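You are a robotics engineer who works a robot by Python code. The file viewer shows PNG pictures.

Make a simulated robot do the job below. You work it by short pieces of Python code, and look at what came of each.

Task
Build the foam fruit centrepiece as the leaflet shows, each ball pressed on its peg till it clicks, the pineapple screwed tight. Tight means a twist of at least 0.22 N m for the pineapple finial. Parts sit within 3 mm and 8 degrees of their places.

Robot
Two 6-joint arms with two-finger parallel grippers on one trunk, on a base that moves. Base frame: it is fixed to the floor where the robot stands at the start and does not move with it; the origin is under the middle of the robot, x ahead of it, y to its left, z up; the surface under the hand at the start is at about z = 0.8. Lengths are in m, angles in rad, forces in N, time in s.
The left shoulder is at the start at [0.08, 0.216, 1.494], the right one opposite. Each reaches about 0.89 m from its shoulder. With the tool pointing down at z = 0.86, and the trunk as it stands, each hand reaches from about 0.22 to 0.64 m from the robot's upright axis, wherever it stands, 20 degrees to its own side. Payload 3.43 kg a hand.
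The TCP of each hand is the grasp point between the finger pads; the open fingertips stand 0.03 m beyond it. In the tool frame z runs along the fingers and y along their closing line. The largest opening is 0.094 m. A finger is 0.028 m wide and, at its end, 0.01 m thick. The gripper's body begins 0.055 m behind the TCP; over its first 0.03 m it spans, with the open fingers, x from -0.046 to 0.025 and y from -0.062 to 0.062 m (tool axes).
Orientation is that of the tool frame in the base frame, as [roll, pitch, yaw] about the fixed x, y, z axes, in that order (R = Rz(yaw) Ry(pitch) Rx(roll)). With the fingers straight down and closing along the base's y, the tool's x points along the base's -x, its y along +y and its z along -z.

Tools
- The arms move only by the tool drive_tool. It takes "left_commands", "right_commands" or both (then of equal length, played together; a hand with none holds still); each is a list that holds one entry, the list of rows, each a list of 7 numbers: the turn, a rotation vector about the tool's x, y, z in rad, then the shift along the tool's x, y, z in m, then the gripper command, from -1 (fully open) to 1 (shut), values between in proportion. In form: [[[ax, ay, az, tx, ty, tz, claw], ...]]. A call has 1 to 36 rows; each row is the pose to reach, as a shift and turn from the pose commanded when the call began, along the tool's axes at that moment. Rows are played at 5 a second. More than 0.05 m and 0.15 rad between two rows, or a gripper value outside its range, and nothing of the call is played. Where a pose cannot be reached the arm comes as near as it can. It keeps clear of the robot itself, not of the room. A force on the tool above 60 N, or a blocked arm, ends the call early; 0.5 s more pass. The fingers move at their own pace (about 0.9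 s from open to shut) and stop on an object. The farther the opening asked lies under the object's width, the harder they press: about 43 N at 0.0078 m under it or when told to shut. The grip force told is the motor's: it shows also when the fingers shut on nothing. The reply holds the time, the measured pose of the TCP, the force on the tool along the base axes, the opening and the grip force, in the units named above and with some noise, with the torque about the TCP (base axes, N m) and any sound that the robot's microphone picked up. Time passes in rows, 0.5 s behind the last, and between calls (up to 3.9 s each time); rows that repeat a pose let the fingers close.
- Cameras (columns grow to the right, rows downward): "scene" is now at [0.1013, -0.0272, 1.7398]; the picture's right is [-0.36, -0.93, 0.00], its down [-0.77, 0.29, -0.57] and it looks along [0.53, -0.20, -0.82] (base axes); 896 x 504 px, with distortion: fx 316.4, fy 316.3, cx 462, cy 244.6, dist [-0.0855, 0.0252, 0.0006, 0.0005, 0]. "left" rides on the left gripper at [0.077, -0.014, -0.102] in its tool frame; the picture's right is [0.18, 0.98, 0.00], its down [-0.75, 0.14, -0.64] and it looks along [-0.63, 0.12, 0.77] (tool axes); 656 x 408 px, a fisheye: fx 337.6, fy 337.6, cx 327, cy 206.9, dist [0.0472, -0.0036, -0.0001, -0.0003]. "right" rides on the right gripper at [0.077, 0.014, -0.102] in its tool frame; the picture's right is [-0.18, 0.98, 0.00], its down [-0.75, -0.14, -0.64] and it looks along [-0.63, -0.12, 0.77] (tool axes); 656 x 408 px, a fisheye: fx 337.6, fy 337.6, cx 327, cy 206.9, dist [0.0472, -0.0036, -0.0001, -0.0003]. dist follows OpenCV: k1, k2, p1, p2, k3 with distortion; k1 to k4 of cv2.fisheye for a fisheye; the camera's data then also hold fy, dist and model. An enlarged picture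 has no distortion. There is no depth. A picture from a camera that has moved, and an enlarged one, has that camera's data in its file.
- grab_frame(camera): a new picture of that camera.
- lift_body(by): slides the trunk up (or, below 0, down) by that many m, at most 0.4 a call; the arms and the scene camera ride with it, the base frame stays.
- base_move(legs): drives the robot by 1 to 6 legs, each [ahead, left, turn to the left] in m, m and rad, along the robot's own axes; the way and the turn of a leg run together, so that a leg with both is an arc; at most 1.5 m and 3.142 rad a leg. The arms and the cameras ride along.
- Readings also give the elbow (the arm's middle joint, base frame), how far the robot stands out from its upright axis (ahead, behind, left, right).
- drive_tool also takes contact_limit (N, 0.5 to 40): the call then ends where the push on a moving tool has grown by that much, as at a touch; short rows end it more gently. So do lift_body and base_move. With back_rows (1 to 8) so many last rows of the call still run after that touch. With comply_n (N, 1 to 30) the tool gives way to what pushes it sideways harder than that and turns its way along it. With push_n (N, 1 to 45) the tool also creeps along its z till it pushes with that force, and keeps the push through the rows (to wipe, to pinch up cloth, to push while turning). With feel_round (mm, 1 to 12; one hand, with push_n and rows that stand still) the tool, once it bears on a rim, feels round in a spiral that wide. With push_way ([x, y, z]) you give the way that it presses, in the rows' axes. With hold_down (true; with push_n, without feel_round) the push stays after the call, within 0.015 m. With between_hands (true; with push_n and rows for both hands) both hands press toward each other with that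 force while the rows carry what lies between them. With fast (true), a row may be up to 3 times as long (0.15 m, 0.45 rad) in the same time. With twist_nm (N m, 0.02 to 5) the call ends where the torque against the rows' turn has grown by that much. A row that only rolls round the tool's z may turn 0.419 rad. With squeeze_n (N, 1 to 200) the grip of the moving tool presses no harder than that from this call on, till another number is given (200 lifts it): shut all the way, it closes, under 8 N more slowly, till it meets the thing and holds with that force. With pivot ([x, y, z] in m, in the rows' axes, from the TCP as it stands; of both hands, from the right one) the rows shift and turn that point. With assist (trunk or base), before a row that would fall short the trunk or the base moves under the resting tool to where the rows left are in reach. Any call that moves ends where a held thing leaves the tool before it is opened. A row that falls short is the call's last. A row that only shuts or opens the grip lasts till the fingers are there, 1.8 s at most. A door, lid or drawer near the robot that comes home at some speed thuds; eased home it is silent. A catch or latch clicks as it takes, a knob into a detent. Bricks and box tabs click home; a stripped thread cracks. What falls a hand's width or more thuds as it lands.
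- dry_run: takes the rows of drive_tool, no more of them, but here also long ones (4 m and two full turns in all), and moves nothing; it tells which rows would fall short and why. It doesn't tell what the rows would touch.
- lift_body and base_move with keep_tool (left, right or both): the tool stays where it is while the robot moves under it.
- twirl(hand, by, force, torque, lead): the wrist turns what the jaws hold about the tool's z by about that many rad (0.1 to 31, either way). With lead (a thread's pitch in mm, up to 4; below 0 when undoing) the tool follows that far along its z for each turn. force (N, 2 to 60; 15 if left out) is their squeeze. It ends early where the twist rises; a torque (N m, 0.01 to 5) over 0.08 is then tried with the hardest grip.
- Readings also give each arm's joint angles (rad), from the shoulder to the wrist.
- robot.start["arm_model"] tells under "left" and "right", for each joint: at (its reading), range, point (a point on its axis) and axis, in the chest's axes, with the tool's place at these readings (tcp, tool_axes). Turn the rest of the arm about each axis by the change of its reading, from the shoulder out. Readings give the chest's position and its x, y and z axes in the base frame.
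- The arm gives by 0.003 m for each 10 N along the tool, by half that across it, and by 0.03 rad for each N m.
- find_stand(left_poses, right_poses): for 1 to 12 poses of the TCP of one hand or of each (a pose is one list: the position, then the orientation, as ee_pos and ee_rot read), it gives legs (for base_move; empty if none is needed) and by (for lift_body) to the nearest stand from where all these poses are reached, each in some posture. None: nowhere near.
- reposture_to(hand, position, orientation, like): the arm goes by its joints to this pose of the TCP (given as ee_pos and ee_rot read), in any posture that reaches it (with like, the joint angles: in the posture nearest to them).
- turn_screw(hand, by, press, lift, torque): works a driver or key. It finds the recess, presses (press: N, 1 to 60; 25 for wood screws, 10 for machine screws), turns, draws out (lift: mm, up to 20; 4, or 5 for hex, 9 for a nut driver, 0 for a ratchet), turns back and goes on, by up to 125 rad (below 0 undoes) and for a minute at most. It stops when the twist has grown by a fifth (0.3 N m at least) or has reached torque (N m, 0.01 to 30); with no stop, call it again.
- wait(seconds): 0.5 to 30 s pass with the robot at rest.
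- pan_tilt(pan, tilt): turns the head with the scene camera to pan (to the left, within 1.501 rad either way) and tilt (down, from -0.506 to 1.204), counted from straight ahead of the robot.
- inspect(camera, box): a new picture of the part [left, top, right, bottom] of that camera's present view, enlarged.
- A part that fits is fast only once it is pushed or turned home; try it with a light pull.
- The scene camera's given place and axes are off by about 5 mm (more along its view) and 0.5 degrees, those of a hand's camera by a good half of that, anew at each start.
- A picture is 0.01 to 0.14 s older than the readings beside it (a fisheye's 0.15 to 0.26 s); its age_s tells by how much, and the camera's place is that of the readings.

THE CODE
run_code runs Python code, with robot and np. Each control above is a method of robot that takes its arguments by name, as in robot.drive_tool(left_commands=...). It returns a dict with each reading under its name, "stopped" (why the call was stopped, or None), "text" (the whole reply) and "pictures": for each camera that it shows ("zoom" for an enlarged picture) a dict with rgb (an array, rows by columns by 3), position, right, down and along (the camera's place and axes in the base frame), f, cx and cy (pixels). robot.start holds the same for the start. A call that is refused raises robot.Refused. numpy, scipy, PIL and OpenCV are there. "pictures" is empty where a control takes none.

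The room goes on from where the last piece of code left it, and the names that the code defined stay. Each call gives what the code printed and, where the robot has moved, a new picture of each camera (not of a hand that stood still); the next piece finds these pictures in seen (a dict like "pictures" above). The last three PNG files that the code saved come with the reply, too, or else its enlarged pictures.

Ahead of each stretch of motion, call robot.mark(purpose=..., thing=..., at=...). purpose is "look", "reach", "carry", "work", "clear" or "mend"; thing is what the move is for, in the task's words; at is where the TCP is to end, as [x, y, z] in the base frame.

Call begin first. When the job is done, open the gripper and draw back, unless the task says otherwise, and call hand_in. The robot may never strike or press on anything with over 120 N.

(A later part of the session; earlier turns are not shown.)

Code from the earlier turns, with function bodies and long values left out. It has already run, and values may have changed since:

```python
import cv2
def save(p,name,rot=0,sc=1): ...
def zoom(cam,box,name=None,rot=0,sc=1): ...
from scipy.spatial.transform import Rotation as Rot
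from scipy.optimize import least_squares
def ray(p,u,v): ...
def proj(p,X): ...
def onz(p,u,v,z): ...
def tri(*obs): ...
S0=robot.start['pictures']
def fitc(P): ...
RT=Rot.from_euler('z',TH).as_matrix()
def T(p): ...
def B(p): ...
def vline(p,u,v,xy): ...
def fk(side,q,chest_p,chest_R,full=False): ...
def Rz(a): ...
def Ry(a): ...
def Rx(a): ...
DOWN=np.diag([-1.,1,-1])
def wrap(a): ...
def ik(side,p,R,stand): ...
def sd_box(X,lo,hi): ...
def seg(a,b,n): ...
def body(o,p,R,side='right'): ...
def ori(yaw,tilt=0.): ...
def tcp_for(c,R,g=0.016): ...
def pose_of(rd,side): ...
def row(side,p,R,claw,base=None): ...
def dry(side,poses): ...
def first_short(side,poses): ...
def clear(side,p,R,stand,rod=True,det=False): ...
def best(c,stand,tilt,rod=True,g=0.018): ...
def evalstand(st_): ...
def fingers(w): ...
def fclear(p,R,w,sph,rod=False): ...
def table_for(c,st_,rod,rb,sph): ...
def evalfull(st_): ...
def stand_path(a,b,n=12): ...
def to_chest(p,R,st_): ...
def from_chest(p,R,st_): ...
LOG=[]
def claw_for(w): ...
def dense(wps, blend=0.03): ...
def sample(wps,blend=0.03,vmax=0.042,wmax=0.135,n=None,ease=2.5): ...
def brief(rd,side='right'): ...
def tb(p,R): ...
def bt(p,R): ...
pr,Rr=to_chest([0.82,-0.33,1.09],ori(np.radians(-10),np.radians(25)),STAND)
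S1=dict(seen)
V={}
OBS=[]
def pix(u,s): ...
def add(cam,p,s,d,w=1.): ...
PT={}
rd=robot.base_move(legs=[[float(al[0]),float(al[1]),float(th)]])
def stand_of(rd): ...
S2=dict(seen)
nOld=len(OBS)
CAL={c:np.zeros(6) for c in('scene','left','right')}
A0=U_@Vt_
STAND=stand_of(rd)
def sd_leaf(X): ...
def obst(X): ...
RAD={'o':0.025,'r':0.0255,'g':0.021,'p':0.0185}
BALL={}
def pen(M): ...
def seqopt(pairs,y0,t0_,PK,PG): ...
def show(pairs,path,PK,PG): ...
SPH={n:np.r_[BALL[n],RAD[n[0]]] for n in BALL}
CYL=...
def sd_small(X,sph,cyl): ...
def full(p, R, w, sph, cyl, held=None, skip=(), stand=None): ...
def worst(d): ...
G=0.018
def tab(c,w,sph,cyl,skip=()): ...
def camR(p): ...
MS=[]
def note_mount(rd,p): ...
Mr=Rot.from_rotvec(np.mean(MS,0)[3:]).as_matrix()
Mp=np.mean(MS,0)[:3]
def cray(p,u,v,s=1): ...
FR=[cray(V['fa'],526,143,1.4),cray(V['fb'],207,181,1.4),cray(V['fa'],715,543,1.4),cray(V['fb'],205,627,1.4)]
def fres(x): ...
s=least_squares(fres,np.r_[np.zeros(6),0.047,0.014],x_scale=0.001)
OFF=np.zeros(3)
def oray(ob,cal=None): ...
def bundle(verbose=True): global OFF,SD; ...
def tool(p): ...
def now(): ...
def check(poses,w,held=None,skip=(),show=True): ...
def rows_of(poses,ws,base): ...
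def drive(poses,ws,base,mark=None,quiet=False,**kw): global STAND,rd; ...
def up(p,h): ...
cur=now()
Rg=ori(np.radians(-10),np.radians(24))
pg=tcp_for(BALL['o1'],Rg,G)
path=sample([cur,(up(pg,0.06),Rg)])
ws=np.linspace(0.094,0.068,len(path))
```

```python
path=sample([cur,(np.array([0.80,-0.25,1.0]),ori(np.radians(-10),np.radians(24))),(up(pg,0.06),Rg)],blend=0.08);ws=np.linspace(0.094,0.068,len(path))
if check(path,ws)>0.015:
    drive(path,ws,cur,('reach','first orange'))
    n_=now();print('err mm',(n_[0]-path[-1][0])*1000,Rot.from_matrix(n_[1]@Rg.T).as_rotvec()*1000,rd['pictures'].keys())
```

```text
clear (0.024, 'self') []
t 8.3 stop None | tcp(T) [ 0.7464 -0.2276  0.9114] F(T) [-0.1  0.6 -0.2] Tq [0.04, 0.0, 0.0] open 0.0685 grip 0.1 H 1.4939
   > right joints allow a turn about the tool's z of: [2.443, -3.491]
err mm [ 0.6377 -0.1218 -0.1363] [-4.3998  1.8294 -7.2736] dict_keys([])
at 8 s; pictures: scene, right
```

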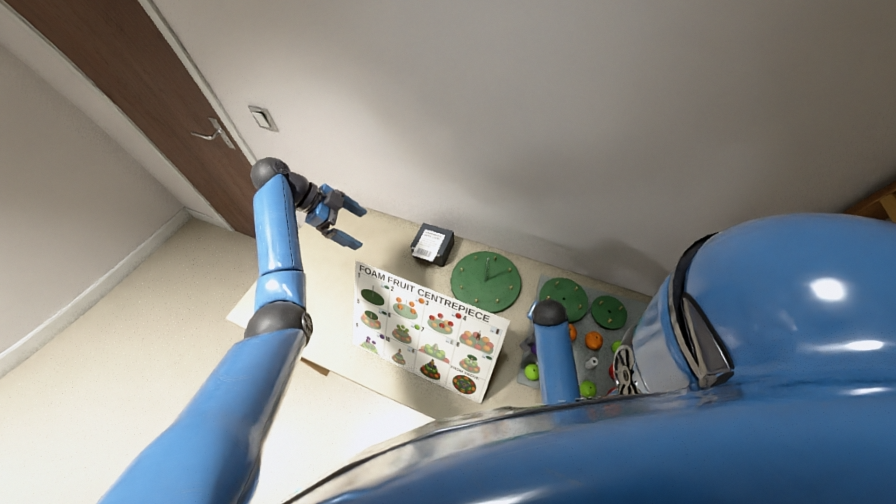

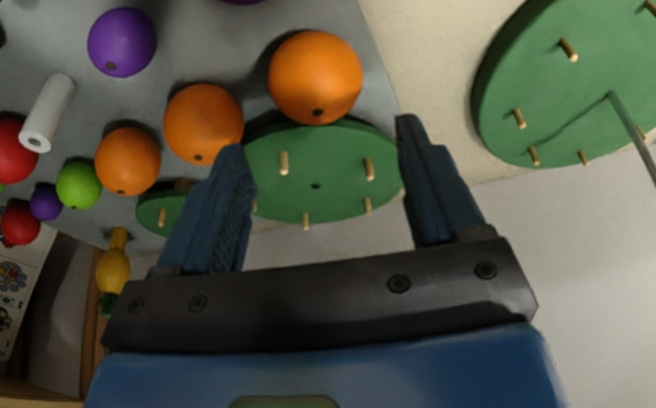

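```python
def calp(cam,p):
    R_=camR(p);x=CAL[cam];q=dict(p);Rc=R_@Rot.from_rotvec(x[3:]).as_matrix()
    q['position']=T(np.array(p['position'])+R_@x[:3]);Rc=RT.T@Rc;q['right'],q['down'],q['along']=Rc.T;return q
SIZE={'scene':(896,504),'left':(656,408),'right':(656,408)}
def view(cam,X,half,name=None,rot=0,sc=1):
    f=robot.grab_frame(camera=cam)['pictures'][cam];q=calp(cam,f);u,v=proj(q,X);h=max(8,half/np.linalg.norm(np.array(X)-q['position'])*f['f']);W_,H_=SIZE[cam]
    box=[max(0,u-h),max(0,v-h),min(W_,u+h),min(H_,v+h)]
    if box[2]-box[0]<8: box[0],box[2]=(0,2*h) if u<W_/2 else (W_-2*h,W_)
    if box[3]-box[1]<8: box[1],box[3]=(0,2*h) if v<H_/2 else (H_-2*h,H_)
    return zoom(cam,box,name,rot,sc)
def colmask(rgb,col):
    f=cv2.GaussianBlur(rgb.astype(np.float32),(0,0),1.0)+2;R_,G_,B_=f[...,0],f[...,1],f[...,2];s=R_+G_+B_
    if col=='o': return (R_-B_)/s*1.0+(R_-G_)/s*0.5
    if col=='r': return (R_-G_)/s
    if col=='g': return (G_-B_)/s+(R_-B_)/s*0.5
    if col=='p': return (B_-G_)/s+(R_-G_)/s*0.3
from scipy.ndimage import map_coordinates
def sphere(cam,p,X,rb,col,name=None,fixr=False):
    q=calp(cam,p);o=q['position'];d=np.array(X)-o;D_=np.linalg.norm(d);d/=D_;a=np.arcsin(rb/D_);m=colmask(p['rgb'],col);H_,W_=m.shape
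    rgbf=cv2.GaussianBlur(p['rgb'].astype(np.float32),(0,0),0.8)
    for it,span in enumerate((0.3,0.10,0.05)):
        e1=np.cross(d,[0.3,0.2,1]);e1/=np.linalg.norm(e1);e2=np.cross(d,e1);E=[];UV=[]
        aa=a*np.linspace(1-span,1+span,121)
        for ph in np.linspace(0,2*np.pi,180,endpoint=False):
            dirs=np.cos(aa)[:,None]*d+np.sin(aa)[:,None]*(np.cos(ph)*e1+np.sin(ph)*e2);uv=proj(q,o+dirs)
            if uv.min()<1 or uv[:,0].max()>W_-2 or uv[:,1].max()>H_-2: continue
            pr=map_coordinates(m,[uv[:,1],uv[:,0]],order=1)
            hi,lo=pr[:12].mean(),pr[-12:].mean()
            if hi-lo<0.15 or hi<0.25: continue
            j=np.argmax(pr<(hi+lo)/2)
            if it:
                c3=np.stack([map_coordinates(rgbf[...,c_],[uv[:,1],uv[:,0]],order=1) for c_ in range(3)],1);g_=np.linalg.norm(np.gradient(c3,axis=0),axis=1)
                stp=np.linalg.norm(uv[1]-uv[0]);w_=max(3,int(4/stp));a0=max(0,j-w_);gg=g_[a0:j+w_+1];gg=np.maximum(gg-0.5*gg.max(),0);j=int(round(a0+(gg*np.arange(len(gg))).sum()/gg.sum()))
            E.append(dirs[j]);UV.append(uv[j])
        E=np.array(E);UV=np.array(UV)
        if len(E)<20: return None
        sig=1.0/p['f'];rng=np.random.default_rng(0);bestc=None
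        for _ in range(200):
            i=rng.choice(len(E),3,replace=False);n_=np.linalg.lstsq(E[i],np.ones(3),rcond=None)[0];nn=np.linalg.norm(n_)
            if nn<=1: continue
            aa_=np.arccos(1/nn)
            if abs(aa_/a-1)>0.2: continue
            r_=np.arccos(np.clip(E@(n_/nn),-1,1))-aa_;sc_=(np.abs(r_)<1.5*sig).sum()-0.5*(r_>4*sig).sum()
            if bestc is None or sc_>bestc[0]: bestc=(sc_,np.abs(r_)<2*sig)
        if bestc is None: return None
        inl=bestc[1]
        for _ in range(3):
            n_=np.linalg.lstsq(E[inl],np.ones(inl.sum()),rcond=None)[0];nn=np.linalg.norm(n_);a=np.arccos(1/nn);d=n_/nn
            r_=np.arccos(np.clip(E@d,-1,1))-a;inl=np.abs(r_)<2*sig
    if name:
        im=p['rgb'].copy()
        for (u,v),i_ in zip(UV,inl): cv2.circle(im,(int(round(u)),int(round(v))),1,(0,255,255) if i_ else (255,0,255),-1)
        save(im,name)
    return dict(o=o,d=d,a=a,n=int(inl.sum()),c=o+d*rb/np.sin(a),uv=proj(q,o+d),rms=float(r_[inl].std()*p['f']))
def dot(cam,p,X,rmm=0.0028,search=0.008):
    q=calp(cam,p);u,v=proj(q,X);s=p['f']/((np.array(X)-q['position'])@q['along']);g=cv2.GaussianBlur(p['rgb'].astype(np.float32).max(2),(0,0),1)
    h=int((search+rmm)*s);u0,v0=max(0,int(u)-h),max(0,int(v)-h);sub=g[v0:int(v)+h,u0:int(u)+h]
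    if sub.size==0: return None
    k_=int(rmm*s*3)|1;bg=cv2.morphologyEx(sub,cv2.MORPH_CLOSE,cv2.getStructuringElement(cv2.MORPH_ELLIPSE,(k_,k_)));df=(bg-sub)/(bg+5)
    n_,lab,st,cen=cv2.connectedComponentsWithStats((df>max(0.12,0.5*df.max())).astype('uint8'))
    c=[(np.hypot(cen[i][0]+u0-u,cen[i][1]+v0-v),cen[i]+[u0,v0]) for i in range(1,n_) if 0.12<st[i,4]/(np.pi*(rmm*s)**2)<2.5]
    return min(c,key=lambda x:x[0])[1] if c else None
Z=view('right',BALL['o1'],0.04);sp_=sphere('right',Z,BALL['o1'],0.025,'o','a.png');print(sp_)
print('at z',sp_['o']+sp_['d']*(0.8355-sp_['o'][2])/sp_['d'][2])
uv=dot('right',Z,up(BALL['o1'],0.025));print(uv,onz(calp('right',Z),*uv,0.8605));add('right',Z,1,{'do1':uv})
V['R3p']=zoom('right',[490,0,656,180],'b.png',0,1.5)
V['R3t']=zoom('right',[0,20,400,260],'c.png',0,1.5)
```

```text
{'o': array([ 0.6356, -0.1893,  0.9753]), 'd': array([ 0.636 , -0.2088, -0.7429]), 'a': np.float64(0.13689189938074248), 'n': 177, 'c': array([ 0.7521, -0.2276,  0.8392]), 'uv': array([339.2218, 371.1746]), 'rms': 0.5187281720458946}
at z [ 0.7553 -0.2286  0.8355]
[349.9894 514.8781] [ 0.7557 -0.2288  0.8605]
at 8 s; pictures: a.png, b.png, c.png
```

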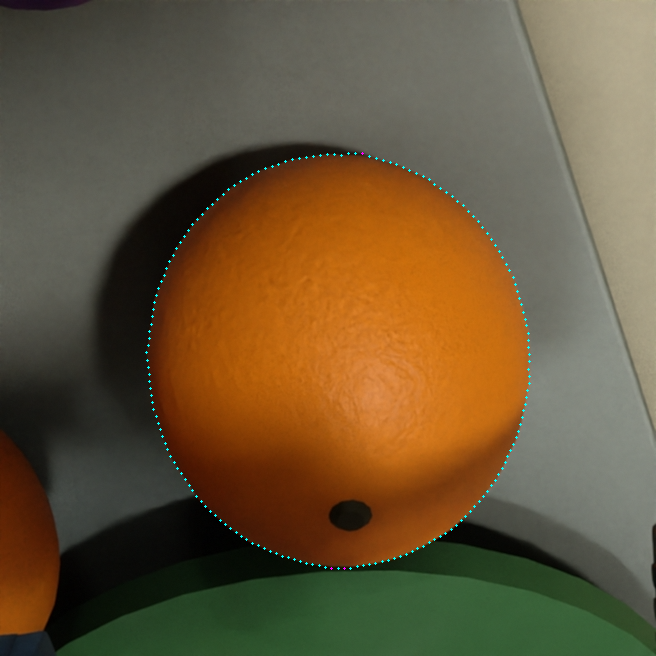

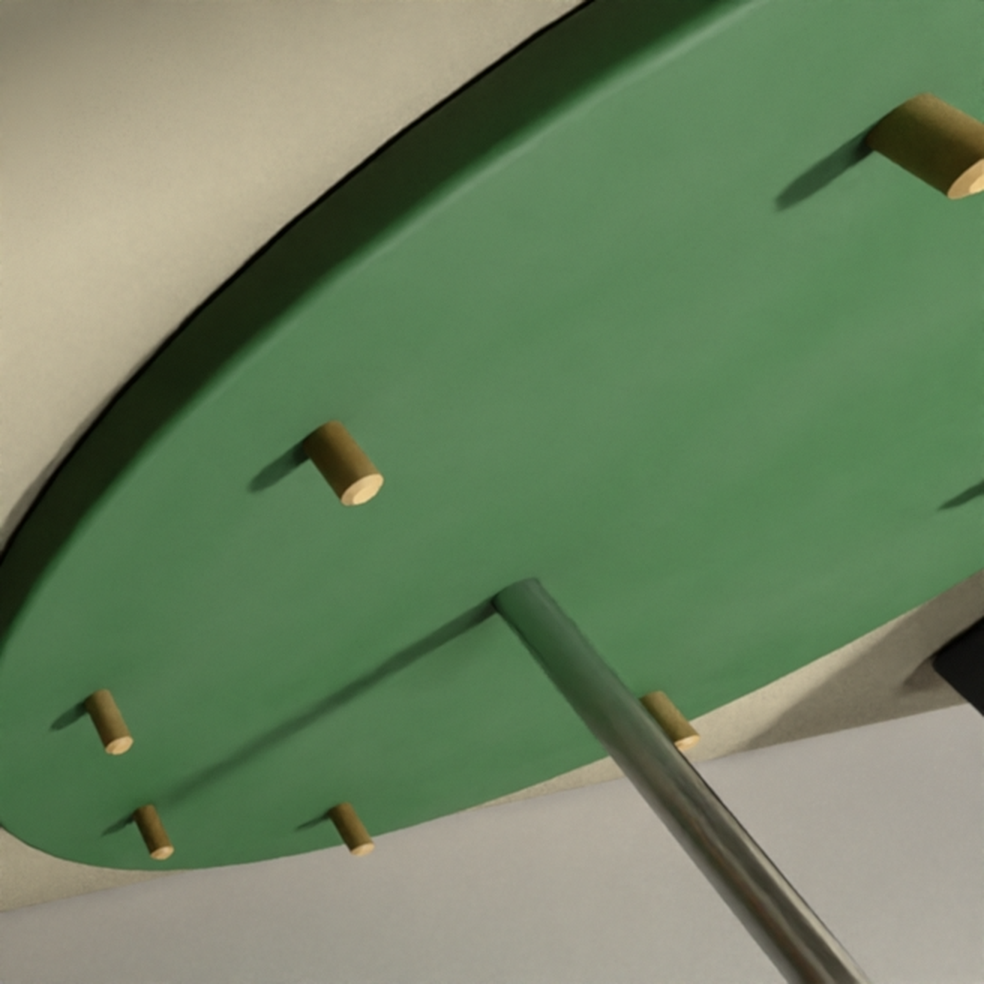

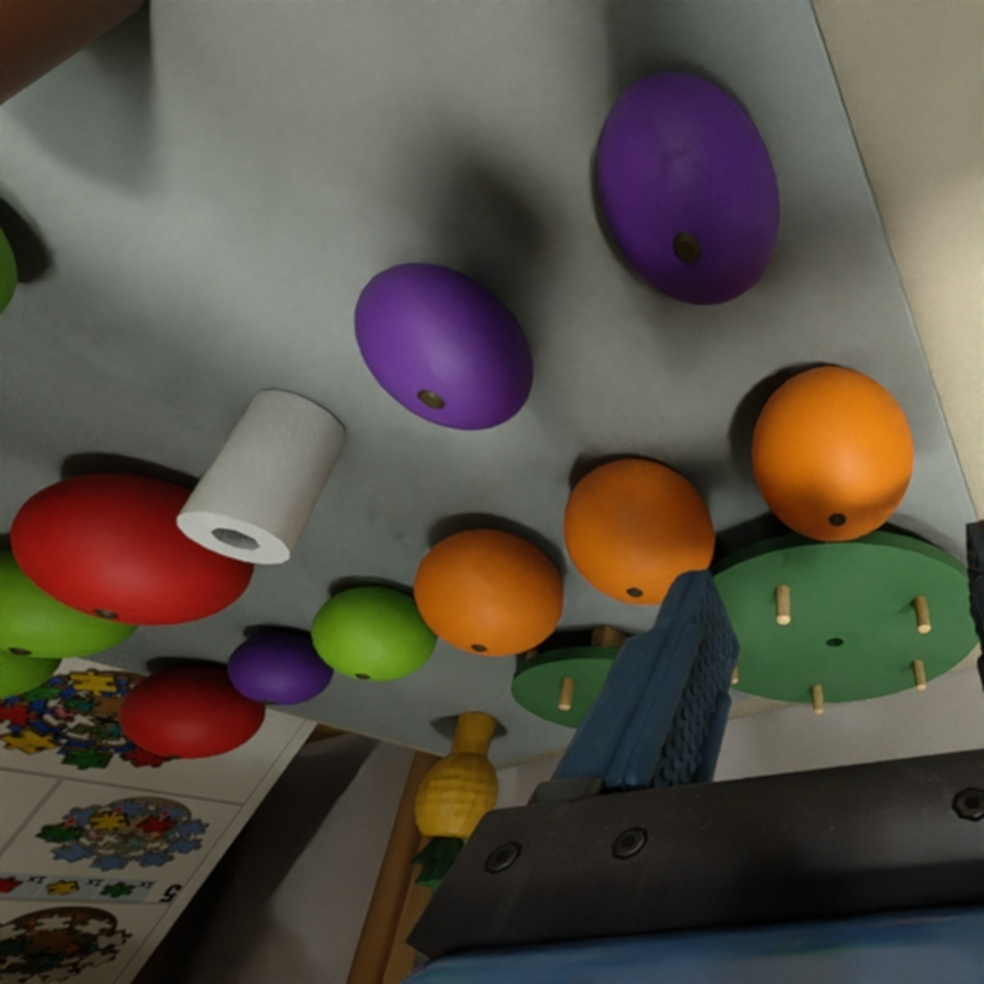

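```python
add('right',V['R3p'],1.5,{'b5':(365,491),'b6':(120,746.5),'b7':(163.5,853),'b0':(364,850),'b1':(689,743)})
add('right',V['R3t'],1.5,{'dp1':(686,247),'dp2':(431,398),'do2':(635,592.5),'do3':(479,648),'dg4':(362,676),'white':(235,539),'mh':(835,642),'m0':(784,620),'m4':(925,629),'m3':(922,686.5),'m2':(819,710),'t0':(565,708)})
SO=[]
def addsphere(cam,p,n,X,rb,col,old=False):
    s_=sphere(cam,p,X,rb,col)
    if s_ is None or s_['n']<70: print('no fit',cam,n);return None
    add(cam,p,1,{'c'+n:s_['uv']},w=1.5);OBS[-1]['old']=old;SO.append((n,cam,s_['a'],OBS[-1]));return s_
addsphere('right',Z,'o1',BALL['o1'],0.025,'o')
for n in ('o2','o3','p1','p2','g4'):
    Z_=view('right',BALL[n],0.04);addsphere('right',Z_,n,BALL[n],RAD[n[0]],n[0])
for n in BALL: addsphere('scene',V['S1tray'],n,BALL[n],RAD[n[0]],n[0],True)
for n in ('o1','o2'): addsphere('scene',V['S2plate'],n,BALL[n],RAD[n[0]],n[0])
for n in ('o3','g4','p3','r4','g3'): addsphere('right',V['R2'],n,BALL[n],RAD[n[0]],n[0])
for n in ('g2','o4','r1','r4'): addsphere('right',V['R1a'],n,BALL[n],RAD[n[0]],n[0],True)
V['S3']=zoom('scene',[515,285,640,405],'a.png',0,1.5)
for n in ('o3','g1','g2'): addsphere('scene',V['S3'],n,BALL[n],RAD[n[0]],n[0])
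bundle()
for n in BALL:
    if 'c'+n in PT: print(n,T(PT['c'+n]),T(PT['d'+n]) if 'd'+n in PT else None,[(cam,round(1000*np.sin(a)*np.linalg.norm(PT['c'+n]-oray(ob)[0]),2)) for m,cam,a,ob in SO if m==n])
Pb=np.array([T(PT['b%d'%i]) for i in range(8)]);print(Pb,fitc(Pb))
```

```text
no fit right p1
no fit scene p1
no fit scene p2
no fit right p3
scene [ -4.9   2.5 -15.2  11.7  -3.6   2.6] sd [2.2 1.6 1.4 1.4 2.  1.5]
left [ 1.8  2.5 -2.4  2.1  0.2 -3.1] sd [0.8 1.  0.7 1.2 1.8 1.2]
right [ 2.2 -0.3 -7.5 -3.9 -0.3  3.3] sd [0.4 0.6 1.  1.5 2.2 1. ]
off [-0.8815  0.6718 -0.0639] fing [49.1862 14.4612 30.0498] rms mm 0.54 worst [('left', 'm0', 1.7), ('left', 'm1', 1.6), ('left', 'm2', 1.5), ('left', 'm3', 1.5), ('left', 'rodtop', 1.4)]
o1 [ 0.7534 -0.2279  0.837 ] [ 0.7535 -0.228   0.8622] [('right', np.float64(25.63)), ('scene', np.float64(25.71)), ('scene', np.float64(25.66))]
o2 [ 0.7579 -0.3055  0.8361] [ 0.7578 -0.3058  0.8618] [('right', np.float64(25.72)), ('scene', np.float64(25.79)), ('scene', np.float64(25.71))]
o3 [ 0.7621 -0.3833  0.8357] [ 0.7621 -0.3836  0.8616] [('right', np.float64(25.78)), ('scene', np.float64(25.66)), ('right', np.float64(25.63)), ('scene', np.float64(25.75))]
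g4 [ 0.7666 -0.4617  0.8313] [ 0.7665 -0.4619  0.8531] [('right', np.float64(21.84)), ('scene', np.float64(21.9)), ('right', np.float64(21.8))]
r4 [ 0.7748 -0.6176  0.8345] [ 0.7745 -0.6174  0.861 ] [('scene', np.float64(25.71)), ('right', np.float64(26.37)), ('right', np.float64(25.7))]
r1 [ 0.6971 -0.4665  0.8319] [ 0.6944 -0.4653  0.8609] [('scene', np.float64(25.88)), ('right', np.float64(26.23))]
g3 [ 0.6987 -0.5424  0.8314] [ 0.6988 -0.5432  0.8527] [('scene', np.float64(21.8)), ('right', np.float64(22.27))]
g1 [ 0.6103 -0.2348  0.8323] None [('scene', np.float64(21.88)), ('scene', np.float64(21.83))]
g2 [ 0.6185 -0.3908  0.8303] [ 0.6201 -0.3913  0.8504] [('scene', np.float64(22.05)), ('right', np.float64(21.9)), ('scene', np.float64(22.07))]
o4 [ 0.6279 -0.5473  0.8333] [ 0.6278 -0.5475  0.8592] [('scene', np.float64(25.81)), ('right', np.float64(25.62))]
[[ 0.9364 -0.018   0.8383]
 [ 0.9125  0.045   0.8383]
 [ 0.8519  0.0723  0.8373]
 [ 0.7886  0.0489  0.8381]
 [ 0.7611 -0.0124  0.8376]
 [ 0.7845 -0.0749  0.8383]
 [ 0.8456 -0.1028  0.8383]
 [ 0.9086 -0.0791  0.8382]] (array([ 0.8487, -0.0152]), np.float64(0.08769607449476106))
at 8 s; pictures: a.png
```

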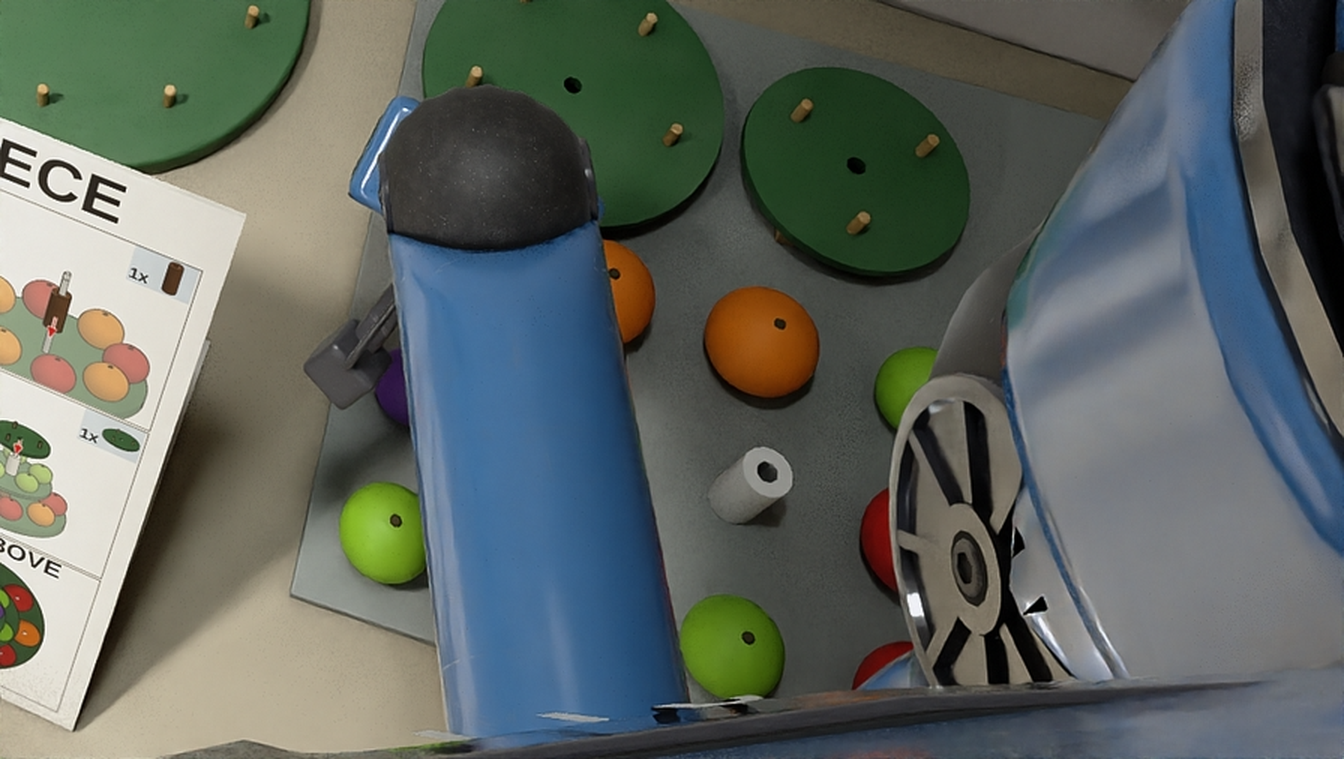

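```python
RAD={'o':0.0257,'r':0.0257,'g':0.02185,'p':0.0188};G=0.017
for n in BALL:
    if 'd'+n in PT: BALL[n]=T(PT['d'+n])-[0,0,RAD[n[0]]]
    elif 'c'+n in PT: BALL[n]=T(PT['c'+n])
    BALL[n][2]=0.8105+RAD[n[0]];SPH[n]=np.r_[BALL[n],RAD[n[0]]]
c1=T(PT['co1']);cur=now();pg=tcp_for(c1,Rg,G)
path=sample([cur,(pg,Rg)],vmax=0.025);print(len(path))
check(path,0.068,skip=('o1',))
drive(path+[path[-1]],[0.068]*len(path)+[0],cur,('reach','first orange'),squeeze_n=25)
def inhand(col,X=None,name=None):
    tp,tR=now();X=tp+G*tR[:,2] if X is None else X;rb=RAD[col]
    Z_=view('right',X,rb*1.5);s_=sphere('right',Z_,X,rb,col,name);uv=dot('right',Z_,up(s_['c'],rb),search=0.012)
    tl=None
    if uv is not None:
        o,d=ray(calp('right',Z_),*uv);v=o-s_['c'];b_=v@d;disc=b_*b_-(v@v-(rb+0.0001)**2)
        if disc>0: tl=(o+d*(-b_-np.sqrt(disc))-s_['c'])/rb
    return dict(c=s_['c'],loc=tR.T@(s_['c']-tp),axis=tl,n=s_['n'],tp=tp,tR=tR,Z=Z_,s=s_,uv=uv)
h=inhand('o',name='a.png');print(h['c'],h['loc']*1000,h['axis'],h['n'],(h['tp']-pg)*1000)
```

```text
5
clear (0.024, 'f:o2') []
t 11.1 stop None | tcp(T) [ 0.7471 -0.2277  0.8498] F(T) [-0.6 -0.1 -1.1] Tq [-0.03, 0.0, -0.02] open 0.049 grip 24.8 H 1.4939
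   > right joints allow a turn about the tool's z of: [2.269, -3.491]
[ 0.7545 -0.2281  0.8353] [ 0.1244  0.7055 16.1233] [-0.0094 -0.0025  1.0038] 159 [ 1.4866 -1.1386 -2.4632]
at 11 s; pictures: scene, right, a.png
```

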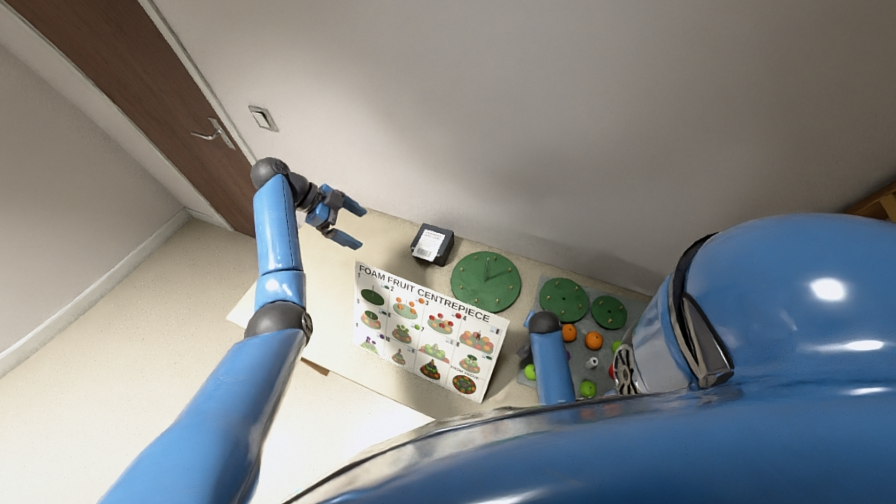

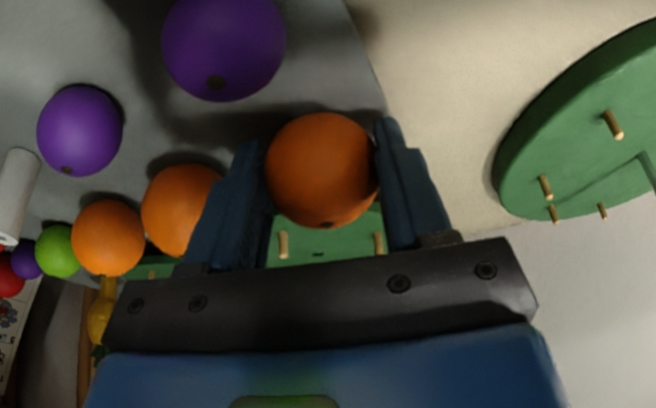

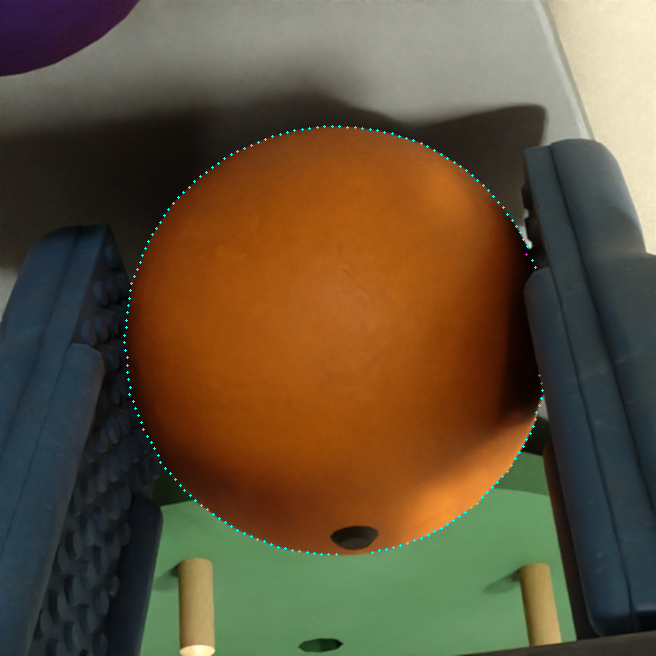

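```python
print('hover right after',n_[0],'later',cur[0],'reading',T(LOG[-2]['right_ee_pos']))
print('grasp aim',pg,'after',h['tp'],'now',now()[0],'reading',T(LOG[-1]['right_ee_pos']))
print(Rot.from_matrix(cur[1]@Rg.T).as_rotvec()*1000,Rot.from_matrix(now()[1]@Rg.T).as_rotvec()*1000)
for L_ in LOG[-2:]:
    p_,R_=fk('right',L_['right_joint angles'],np.array(L_['chest position']),np.array(L_['chest axes']).T);print(T(p_),L_['right_joint angles'],L_['chest position'],L_['chest axes'])
print(rows_of(path,0.068,cur)[-1])
```

```text
hover right after [ 0.747  -0.2274  0.9118] later [ 0.747  -0.2274  0.9118] reading [ 0.7464 -0.2276  0.9114]
grasp aim [ 0.7466 -0.2267  0.8525] after [ 0.748  -0.2278  0.8501] now [ 0.748  -0.2278  0.8501] reading [ 0.7471 -0.2277  0.8498]
[-4.3998  1.8294 -7.2736] [ 6.2319 -1.1168  1.9523]
[ 0.747  -0.229   0.9112] [0.382, -0.38, 0.0, 1.925, -0.227, -1.19, 0.576] [0.2256, -0.2206, 1.4939] [[0.8424, 0.5388, -0.0002], [-0.5388, 0.8424, -0.0001], [0.0001, 0.0002, 1.0]]
[ 0.747  -0.2288  0.8501] [0.391, -0.344, 0.0, 1.703, -0.234, -1.0, 0.606] [0.2256, -0.2207, 1.4939] [[0.8425, 0.5388, -0.0002], [-0.5388, 0.8425, 0.0], [0.0002, 0.0001, 1.0]]
[-0.0072070197062340784, -0.0010375624264978645, -0.0047531745532028566, 0.024581515993688324, 0.0009257635153813119, 0.053944513774113946, -0.44680851063829796]
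at 11 s; pictures: none, as the robot has not moved
```

```python
A_=np.array(LOG[-1]['chest axes']).T;U_,_,Vt_=np.linalg.svd(A_);A_=U_@Vt_
C=bt(np.array(LOG[-1]['chest position'])+A_@A0.T@(pr-[-0.0008,-0.001,1.4941]),A_@A0.T@Rr)
def apply(C,base,tgt):
    dR=base[1].T@tgt[1];dp=base[1].T@(tgt[0]-base[0]);return C[0]+C[1]@dp,C[1]@dR
def diff(a,b): return ((a[0]-b[0])*1000).round(1),(Rot.from_matrix(a[1]@b[1].T).as_rotvec()*1000).round(1)
m0=tool(V['R2']);print('S1',diff(tool(S1['right']),bt(pr,Rr)),'S0',diff(tool(S0['right']),bt(np.array([0.3032,-0.3859,1.0206]),DOWN)))
print('after base',diff(m0,C),diff(tool(S2['right']),C))
C=apply(C,m0,(up(tcp_for(np.array([0.7536,-0.2286,0.8355]),Rg,0.018),0.06),Rg));print('hover',diff(cur,C))
C=apply(C,cur,(pg,Rg));print('grasp',diff(now(),C))
print(diff(tool(V['R2']),tool(S2['right'])),V['L2plate']['position'],S2['left']['position'],robot.grab_frame(camera='left')['pictures']['left']['position'])
print(V['S2plate']['position'],V['S2plate']['along'],V['S3']['position'],V['S3']['along'])
```

```text
S1 (array([-0.6, -1.4, -1. ]), array([-4.3, -1.6,  0.2])) S0 (array([-0.2,  0.5, -1. ]), array([-0.3, -1. , -1.3]))
after base (array([-1.4,  0.1,  1.4]), array([-3.7, -5.8,  4.1])) (array([-1.4,  0.1,  1.4]), array([-3.7, -5.8,  4.1]))
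hover (array([-0.1, -1. ,  0.5]), array([-8.1, -4. , -3.1]))
grasp (array([ 1.6, -2.6, -2. ]), array([-1.9, -5.1, -1.2]))
(array([0., 0., 0.]), array([0., 0., 0.])) [0.6803 0.2908 1.1986] [0.6803 0.2908 1.1986] [0.6849 0.2894 1.1987]
[ 0.3216 -0.1873  1.7403] [ 0.5605  0.1163 -0.8199] [ 0.3251 -0.1881  1.74  ] [ 0.5587  0.1163 -0.8212]
at 11 s; pictures: none, as the robot has not moved
```

```python
BIAS=[np.r_[-0.0001,-0.001,0.0005,-0.0081,-0.004,-0.0031],np.r_[0.0016,-0.0026,-0.002,-0.0019,-0.0051,-0.0012]]
def est():
    b=np.mean(BIAS[-8:],0);return C[0]+b[:3],Rot.from_rotvec(b[3:]).as_matrix()@C[1]
def go(poses,ws,base,mark=None,free=True,**kw):
    global C
    r_=drive(poses,ws,base,mark,**kw)
    if r_['stopped'] is None and 'push_n' not in kw:
        C=apply(C,base,poses[-1]);m=now();dp,dr=diff(m,C)
        if free: BIAS.append(np.r_[dp,dr]/1000)
        print('   meas-cmd',dp,dr,' meas-aim',diff(m,poses[-1]))
    return r_
def resync():
    global C
    m=now();b=np.mean(BIAS[-8:],0);C=(m[0]-b[:3],Rot.from_rotvec(-b[3:]).as_matrix()@m[1])
del SPH['o1']
PEG={i:T(PT['b%d'%i]) for i in range(8)};C0=fitc(np.array(list(PEG.values())))[0];CYL['rod'][:2]=C0
Rp=ori(np.radians(40),np.radians(24));loc=h['loc']
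def tcp_at(c,R,loc): return np.array(c)-R@loc
e=est();tgt=np.r_[PEG[6][:2],0.876]
path=sample([e,(up(e[0],0.065),e[1]),(tcp_at(up(tgt,0.04),Rp,loc),Rp),(tcp_at(tgt,Rp,loc),Rp)],blend=0.03);print(len(path))
if check(path,0.05,held=[np.r_[loc,0.0257]])>0.015:
    go(path,0,e,('carry','first orange to its peg'))
    h=inhand('o',name='a.png');print(h['c'],h['loc']*1000,h['axis'],h['n'])
    V['L4']=view('left',up(PEG[6],0.02),0.06,'b.png',2)
    V['R4']=zoom('right',[200,0,450,200],'c.png',2,1.4)
```

```text
11
clear (0.027, 'self') []
t 13.8 stop None | tcp(T) [ 0.8389 -0.1075  0.8904] F(T) [-0.2  0.1  0.8] Tq [-0.06, -0.03, -0.01] open 0.049 grip 24.1 H 1.494
   > right joints allow a turn about the tool's z of: [3.316, -2.618]
   meas-cmd [-0.3 -0.5 -0.8] [-3.6  0.2  1. ]  meas-aim (array([-1.1,  1.3,  0.1]), array([1.4, 4.8, 3.2]))
[ 0.8445 -0.1014  0.876 ] [ 0.0598  0.6956 16.2588] [-0.0013 -0.0032  1.0039] 153
at 14 s; pictures: scene, right, a.png, b.png, c.png
```

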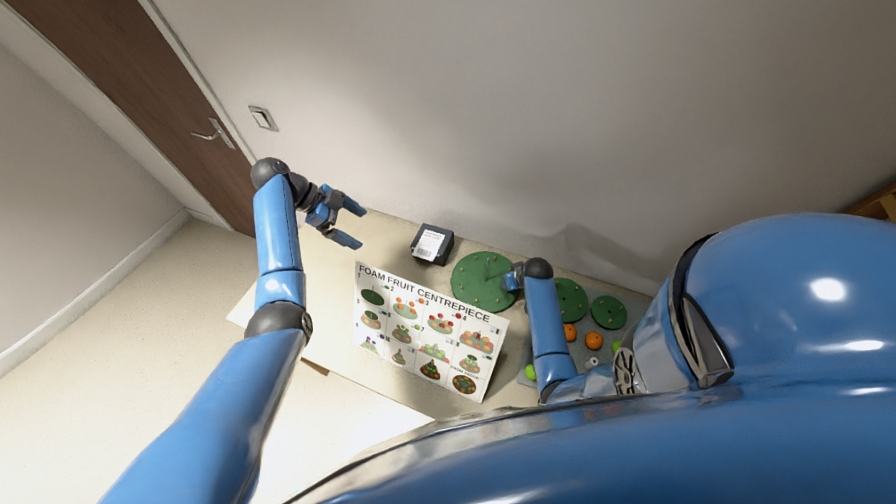

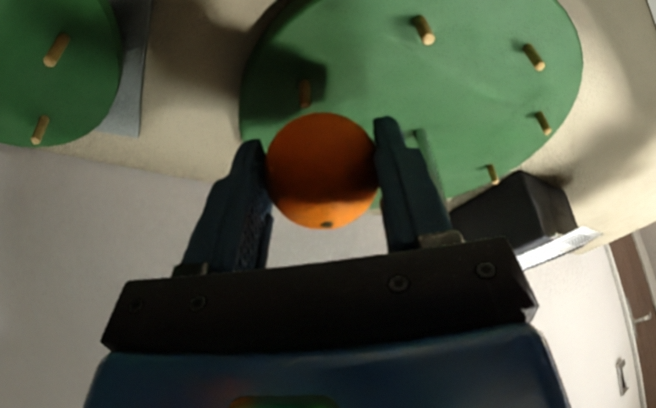

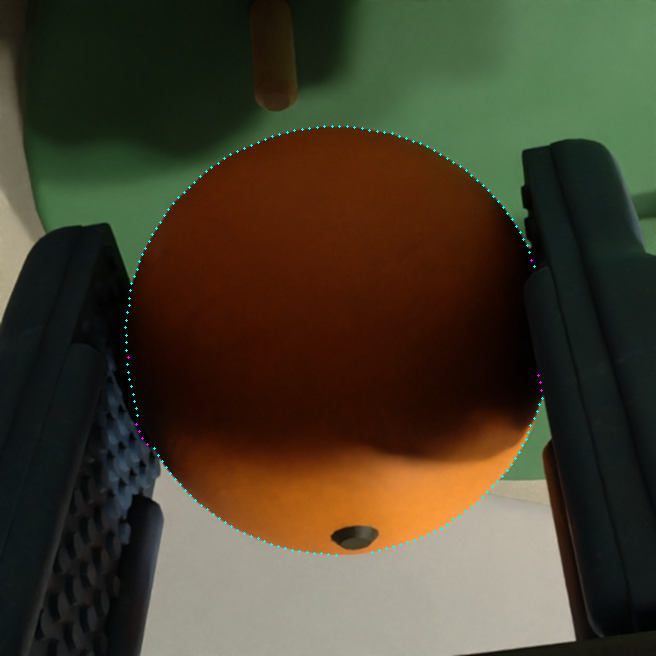

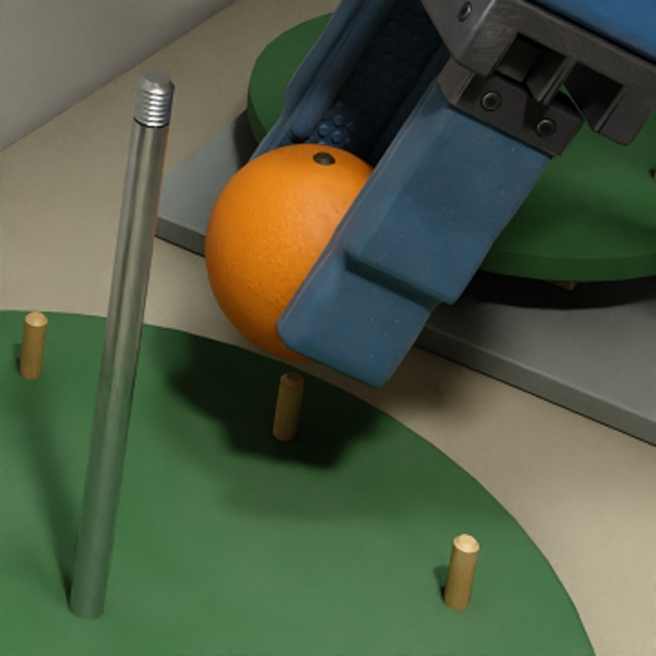

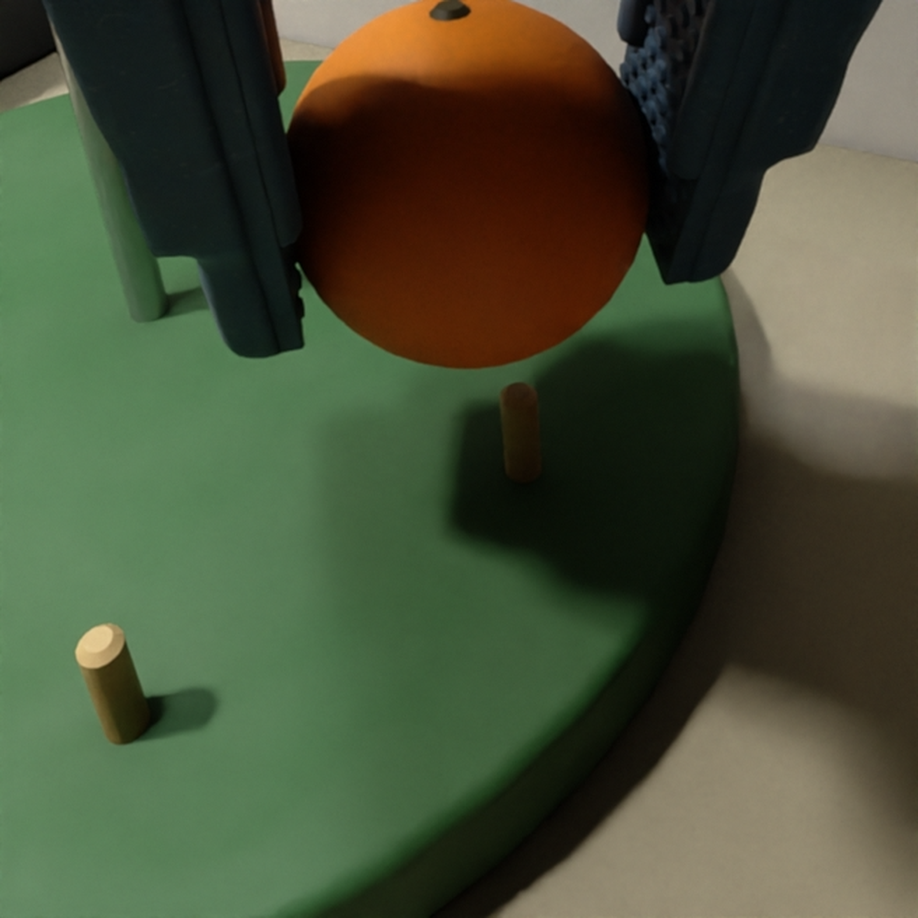

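```python
from scipy.spatial import ConvexHull
from scipy.optimize import minimize
def outline(q,X,prof,n=120,axis=(0,0,1)):
    ph=np.linspace(0,2*np.pi,40,endpoint=False);ax=np.array(axis,float);e1=np.cross([0,1,0],ax);e1/=np.linalg.norm(e1);e2=np.cross(ax,e1)
    pts=np.vstack([np.array(X)+dz*ax+r_*(np.cos(ph)[:,None]*e1+np.sin(ph)[:,None]*e2) for dz,r_ in prof]);uv=proj(q,pts);hv=uv[ConvexHull(uv).vertices];hv=np.vstack([hv,hv[:1]])
    s=np.r_[0,np.cumsum(np.linalg.norm(np.diff(hv,axis=0),axis=1))];t=np.linspace(0,s[-1],n,endpoint=False)
    o=np.stack([np.interp(t,s,hv[:,j]) for j in(0,1)],1);tg=np.roll(o,-1,0)-np.roll(o,1,0);nr=np.stack([tg[:,1],-tg[:,0]],1);nr/=np.linalg.norm(nr,axis=1)[:,None]
    if ((o-o.mean(0))*nr).sum()<0: nr=-nr
    return o,nr
def pegfeat(rgb):
    f=cv2.GaussianBlur(rgb.astype(np.float32),(0,0),0.8)+3;return (f[...,0]-f[...,1])/f.sum(2)
PEGP=[(0,0.0013),(-0.0012,0.00255),(-0.016,0.00255)]
def escore(m,o,nr,dl):
    a=o-nr*dl;b=o+nr*dl
    return np.clip(map_coordinates(m,[a[:,1],a[:,0]],order=1,mode='nearest')-map_coordinates(m,[b[:,1],b[:,0]],order=1,mode='nearest'),-0.2,0.2).mean()
def pegfit(cam,p,X,prof=None,search=0.004,im=None,feat=pegfeat):
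    q=calp(cam,p);m=feat(p['rgb']);o,nr=outline(q,X,prof or PEGP);s=p['f']/((np.array(X)-q['position'])@q['along']);H_,W_=m.shape
    if o.min()<3 or o[:,0].max()>W_-4 or o[:,1].max()>H_-4: return None
    g=np.arange(-search,search+1e-6,0.0005)*s;dl=max(1.5,0.0006*s)
    sc=[(escore(m,o+[a,b],nr,dl),a,b) for a in g for b in g];_,a,b=max(sc);dl=max(1.2,0.0003*s)
    r_=minimize(lambda x:-escore(m,o+x,nr,dl),[a,b],method='Nelder-Mead',options=dict(initial_simplex=np.array([[a,b],[a+1,b],[a,b+1]]),xatol=0.02))
    if im is not None:
        for u,v in (o+r_.x)[::3]: im[int(round(v)),int(round(u))]=(0,255,255)
    return dict(uv=proj(q,X)+r_.x,score=-r_.fun,shift=r_.x/s*1000)
Z_=view('right',up(PEG[5],-0.008),0.02);q=calp('right',Z_);m=pegfeat(Z_['rgb']);f0=pegfit('right',Z_,PEG[5]);print(f0)
def cost(x):
    o,nr=outline(q,PEG[5],[(0,x[3]/1000),(-x[4]/1000,x[2]/1000),(-x[5]/1000,x[2]/1000)],240);return -escore(m,o+x[:2]*10,nr,2.5)
r_=minimize(cost,np.r_[(f0['uv']-proj(q,PEG[5]))/10,2.55,1.3,1.2,16],method='Powell');print(r_.x,r_.fun)
im=Z_['rgb'].copy();x=r_.x;pegfit('right',Z_,PEG[5],[(0,x[3]/1000),(-x[4]/1000,x[2]/1000),(-x[5]/1000,x[2]/1000)],im=im);save(im,'a.png')
```

```text
{'uv': array([280.5166, 370.6476]), 'score': np.float64(0.08214960992336273), 'shift': array([-3.5428, -2.7657])}
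[-5.9006 -4.0597  2.9337 -0.2994 -0.3943 15.2304] -0.1239079
at 14 s; pictures: a.png
```

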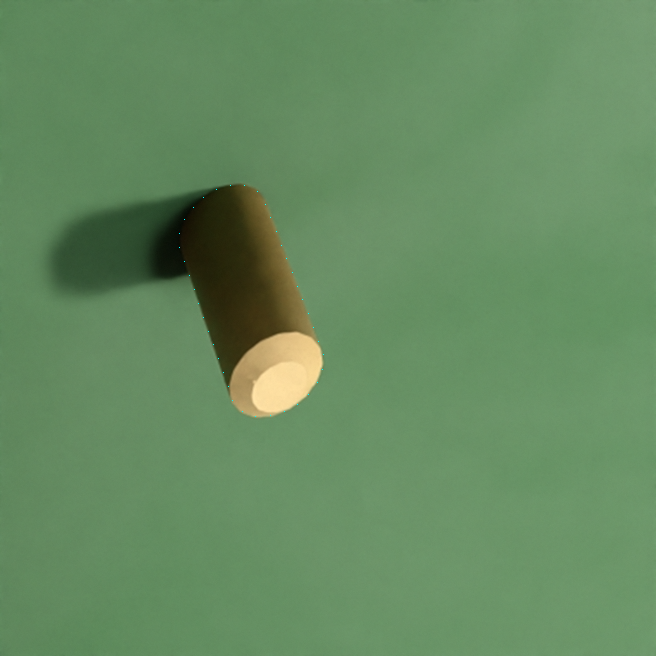

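```python
PEGP=[(0,0.0017),(-0.0013,0.00295),(-0.0165,0.00295)]
m0=now();f0=pegfit('right',Z_,PEG[5],search=0.006);print(f0,Z_['age_s'])
rd=robot.wait(seconds=0.6);brief(rd);print(rd['chest position'],diff(now(),m0))
Z2_=view('right',up(PEG[5],-0.008),0.02);print(pegfit('right',Z2_,PEG[5],search=0.006))
def pegsweep(cams,pegs,pre='b',search=0.006,thr=0.09,addobs=True):
    for cam in cams:
        f=robot.grab_frame(camera=cam)['pictures'][cam];q=calp(cam,f);W_,H_=SIZE[cam];out=[]
        for i,X in pegs.items():
            if (X-q['position'])@q['along']<0.03: continue
            u,v=proj(q,X)
            if not(8<u<W_-8 and 8<v<H_-8): continue
            Z_=view(cam,up(X,-0.008),0.022);f_=pegfit(cam,Z_,X,search=search)
            if f_ is None: continue
            ok=f_['score']>thr;out.append('%s%s:%.2f(%.1f,%.1f)'%('' if ok else '-',i,f_['score'],*f_['shift']))
            if ok and addobs: add(cam,Z_,1,{pre+str(i):f_['uv']},w=1.5)
        print(cam,' '.join(out))
nS2=len(OBS)
pegsweep(['right','left','scene'],PEG)
```

```text
{'uv': array([280.9306, 386.6863]), 'score': np.float64(0.1421336978673935), 'shift': array([-3.5157, -1.714 ])} 0.186
t 14.4 stop None | tcp(T) [ 0.8388 -0.1075  0.8905] F(T) [-0.2  0.4  0.2] Tq [0.0, -0.01, 0.04] open 0.049 grip 24.6 H 1.4939
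[0.2257, -0.2207, 1.4939] (array([-0.1, -0. ,  0. ]), array([-0.3,  0.4, -0.7]))
{'uv': array([278.5481, 397.3027]), 'score': np.float64(0.14322726428508759), 'shift': array([-3.7785, -1.0599])}
right -0:0.02(5.2,4.8) -1:0.00(2.2,5.5) 2:0.11(-2.8,-0.2) 3:0.13(-3.4,-0.6) 4:0.12(-2.9,-0.6) 5:0.14(-3.8,-1.1) 6:0.18(-3.9,-1.0) -7:0.00(-2.8,6.3)
left 0:0.13(2.4,1.3) 1:0.13(2.4,1.6) 2:0.13(2.3,1.9) 3:0.14(2.6,1.7) 4:0.13(2.4,2.0) 5:0.13(2.7,1.6) 6:0.13(3.0,0.9) 7:0.14(2.6,1.0)
scene 0:0.13(0.7,-0.6) 1:0.11(0.9,-0.8) 2:0.10(0.2,-1.1) 3:0.11(0.5,-0.9) 4:0.10(0.1,-0.9) 5:0.11(0.4,-0.6) -6:0.02(1.9,3.1) 7:0.12(0.5,-0.4)
at 14 s; pictures: scene, 209_zoom.png, 211_zoom.png, 213_zoom.png
```

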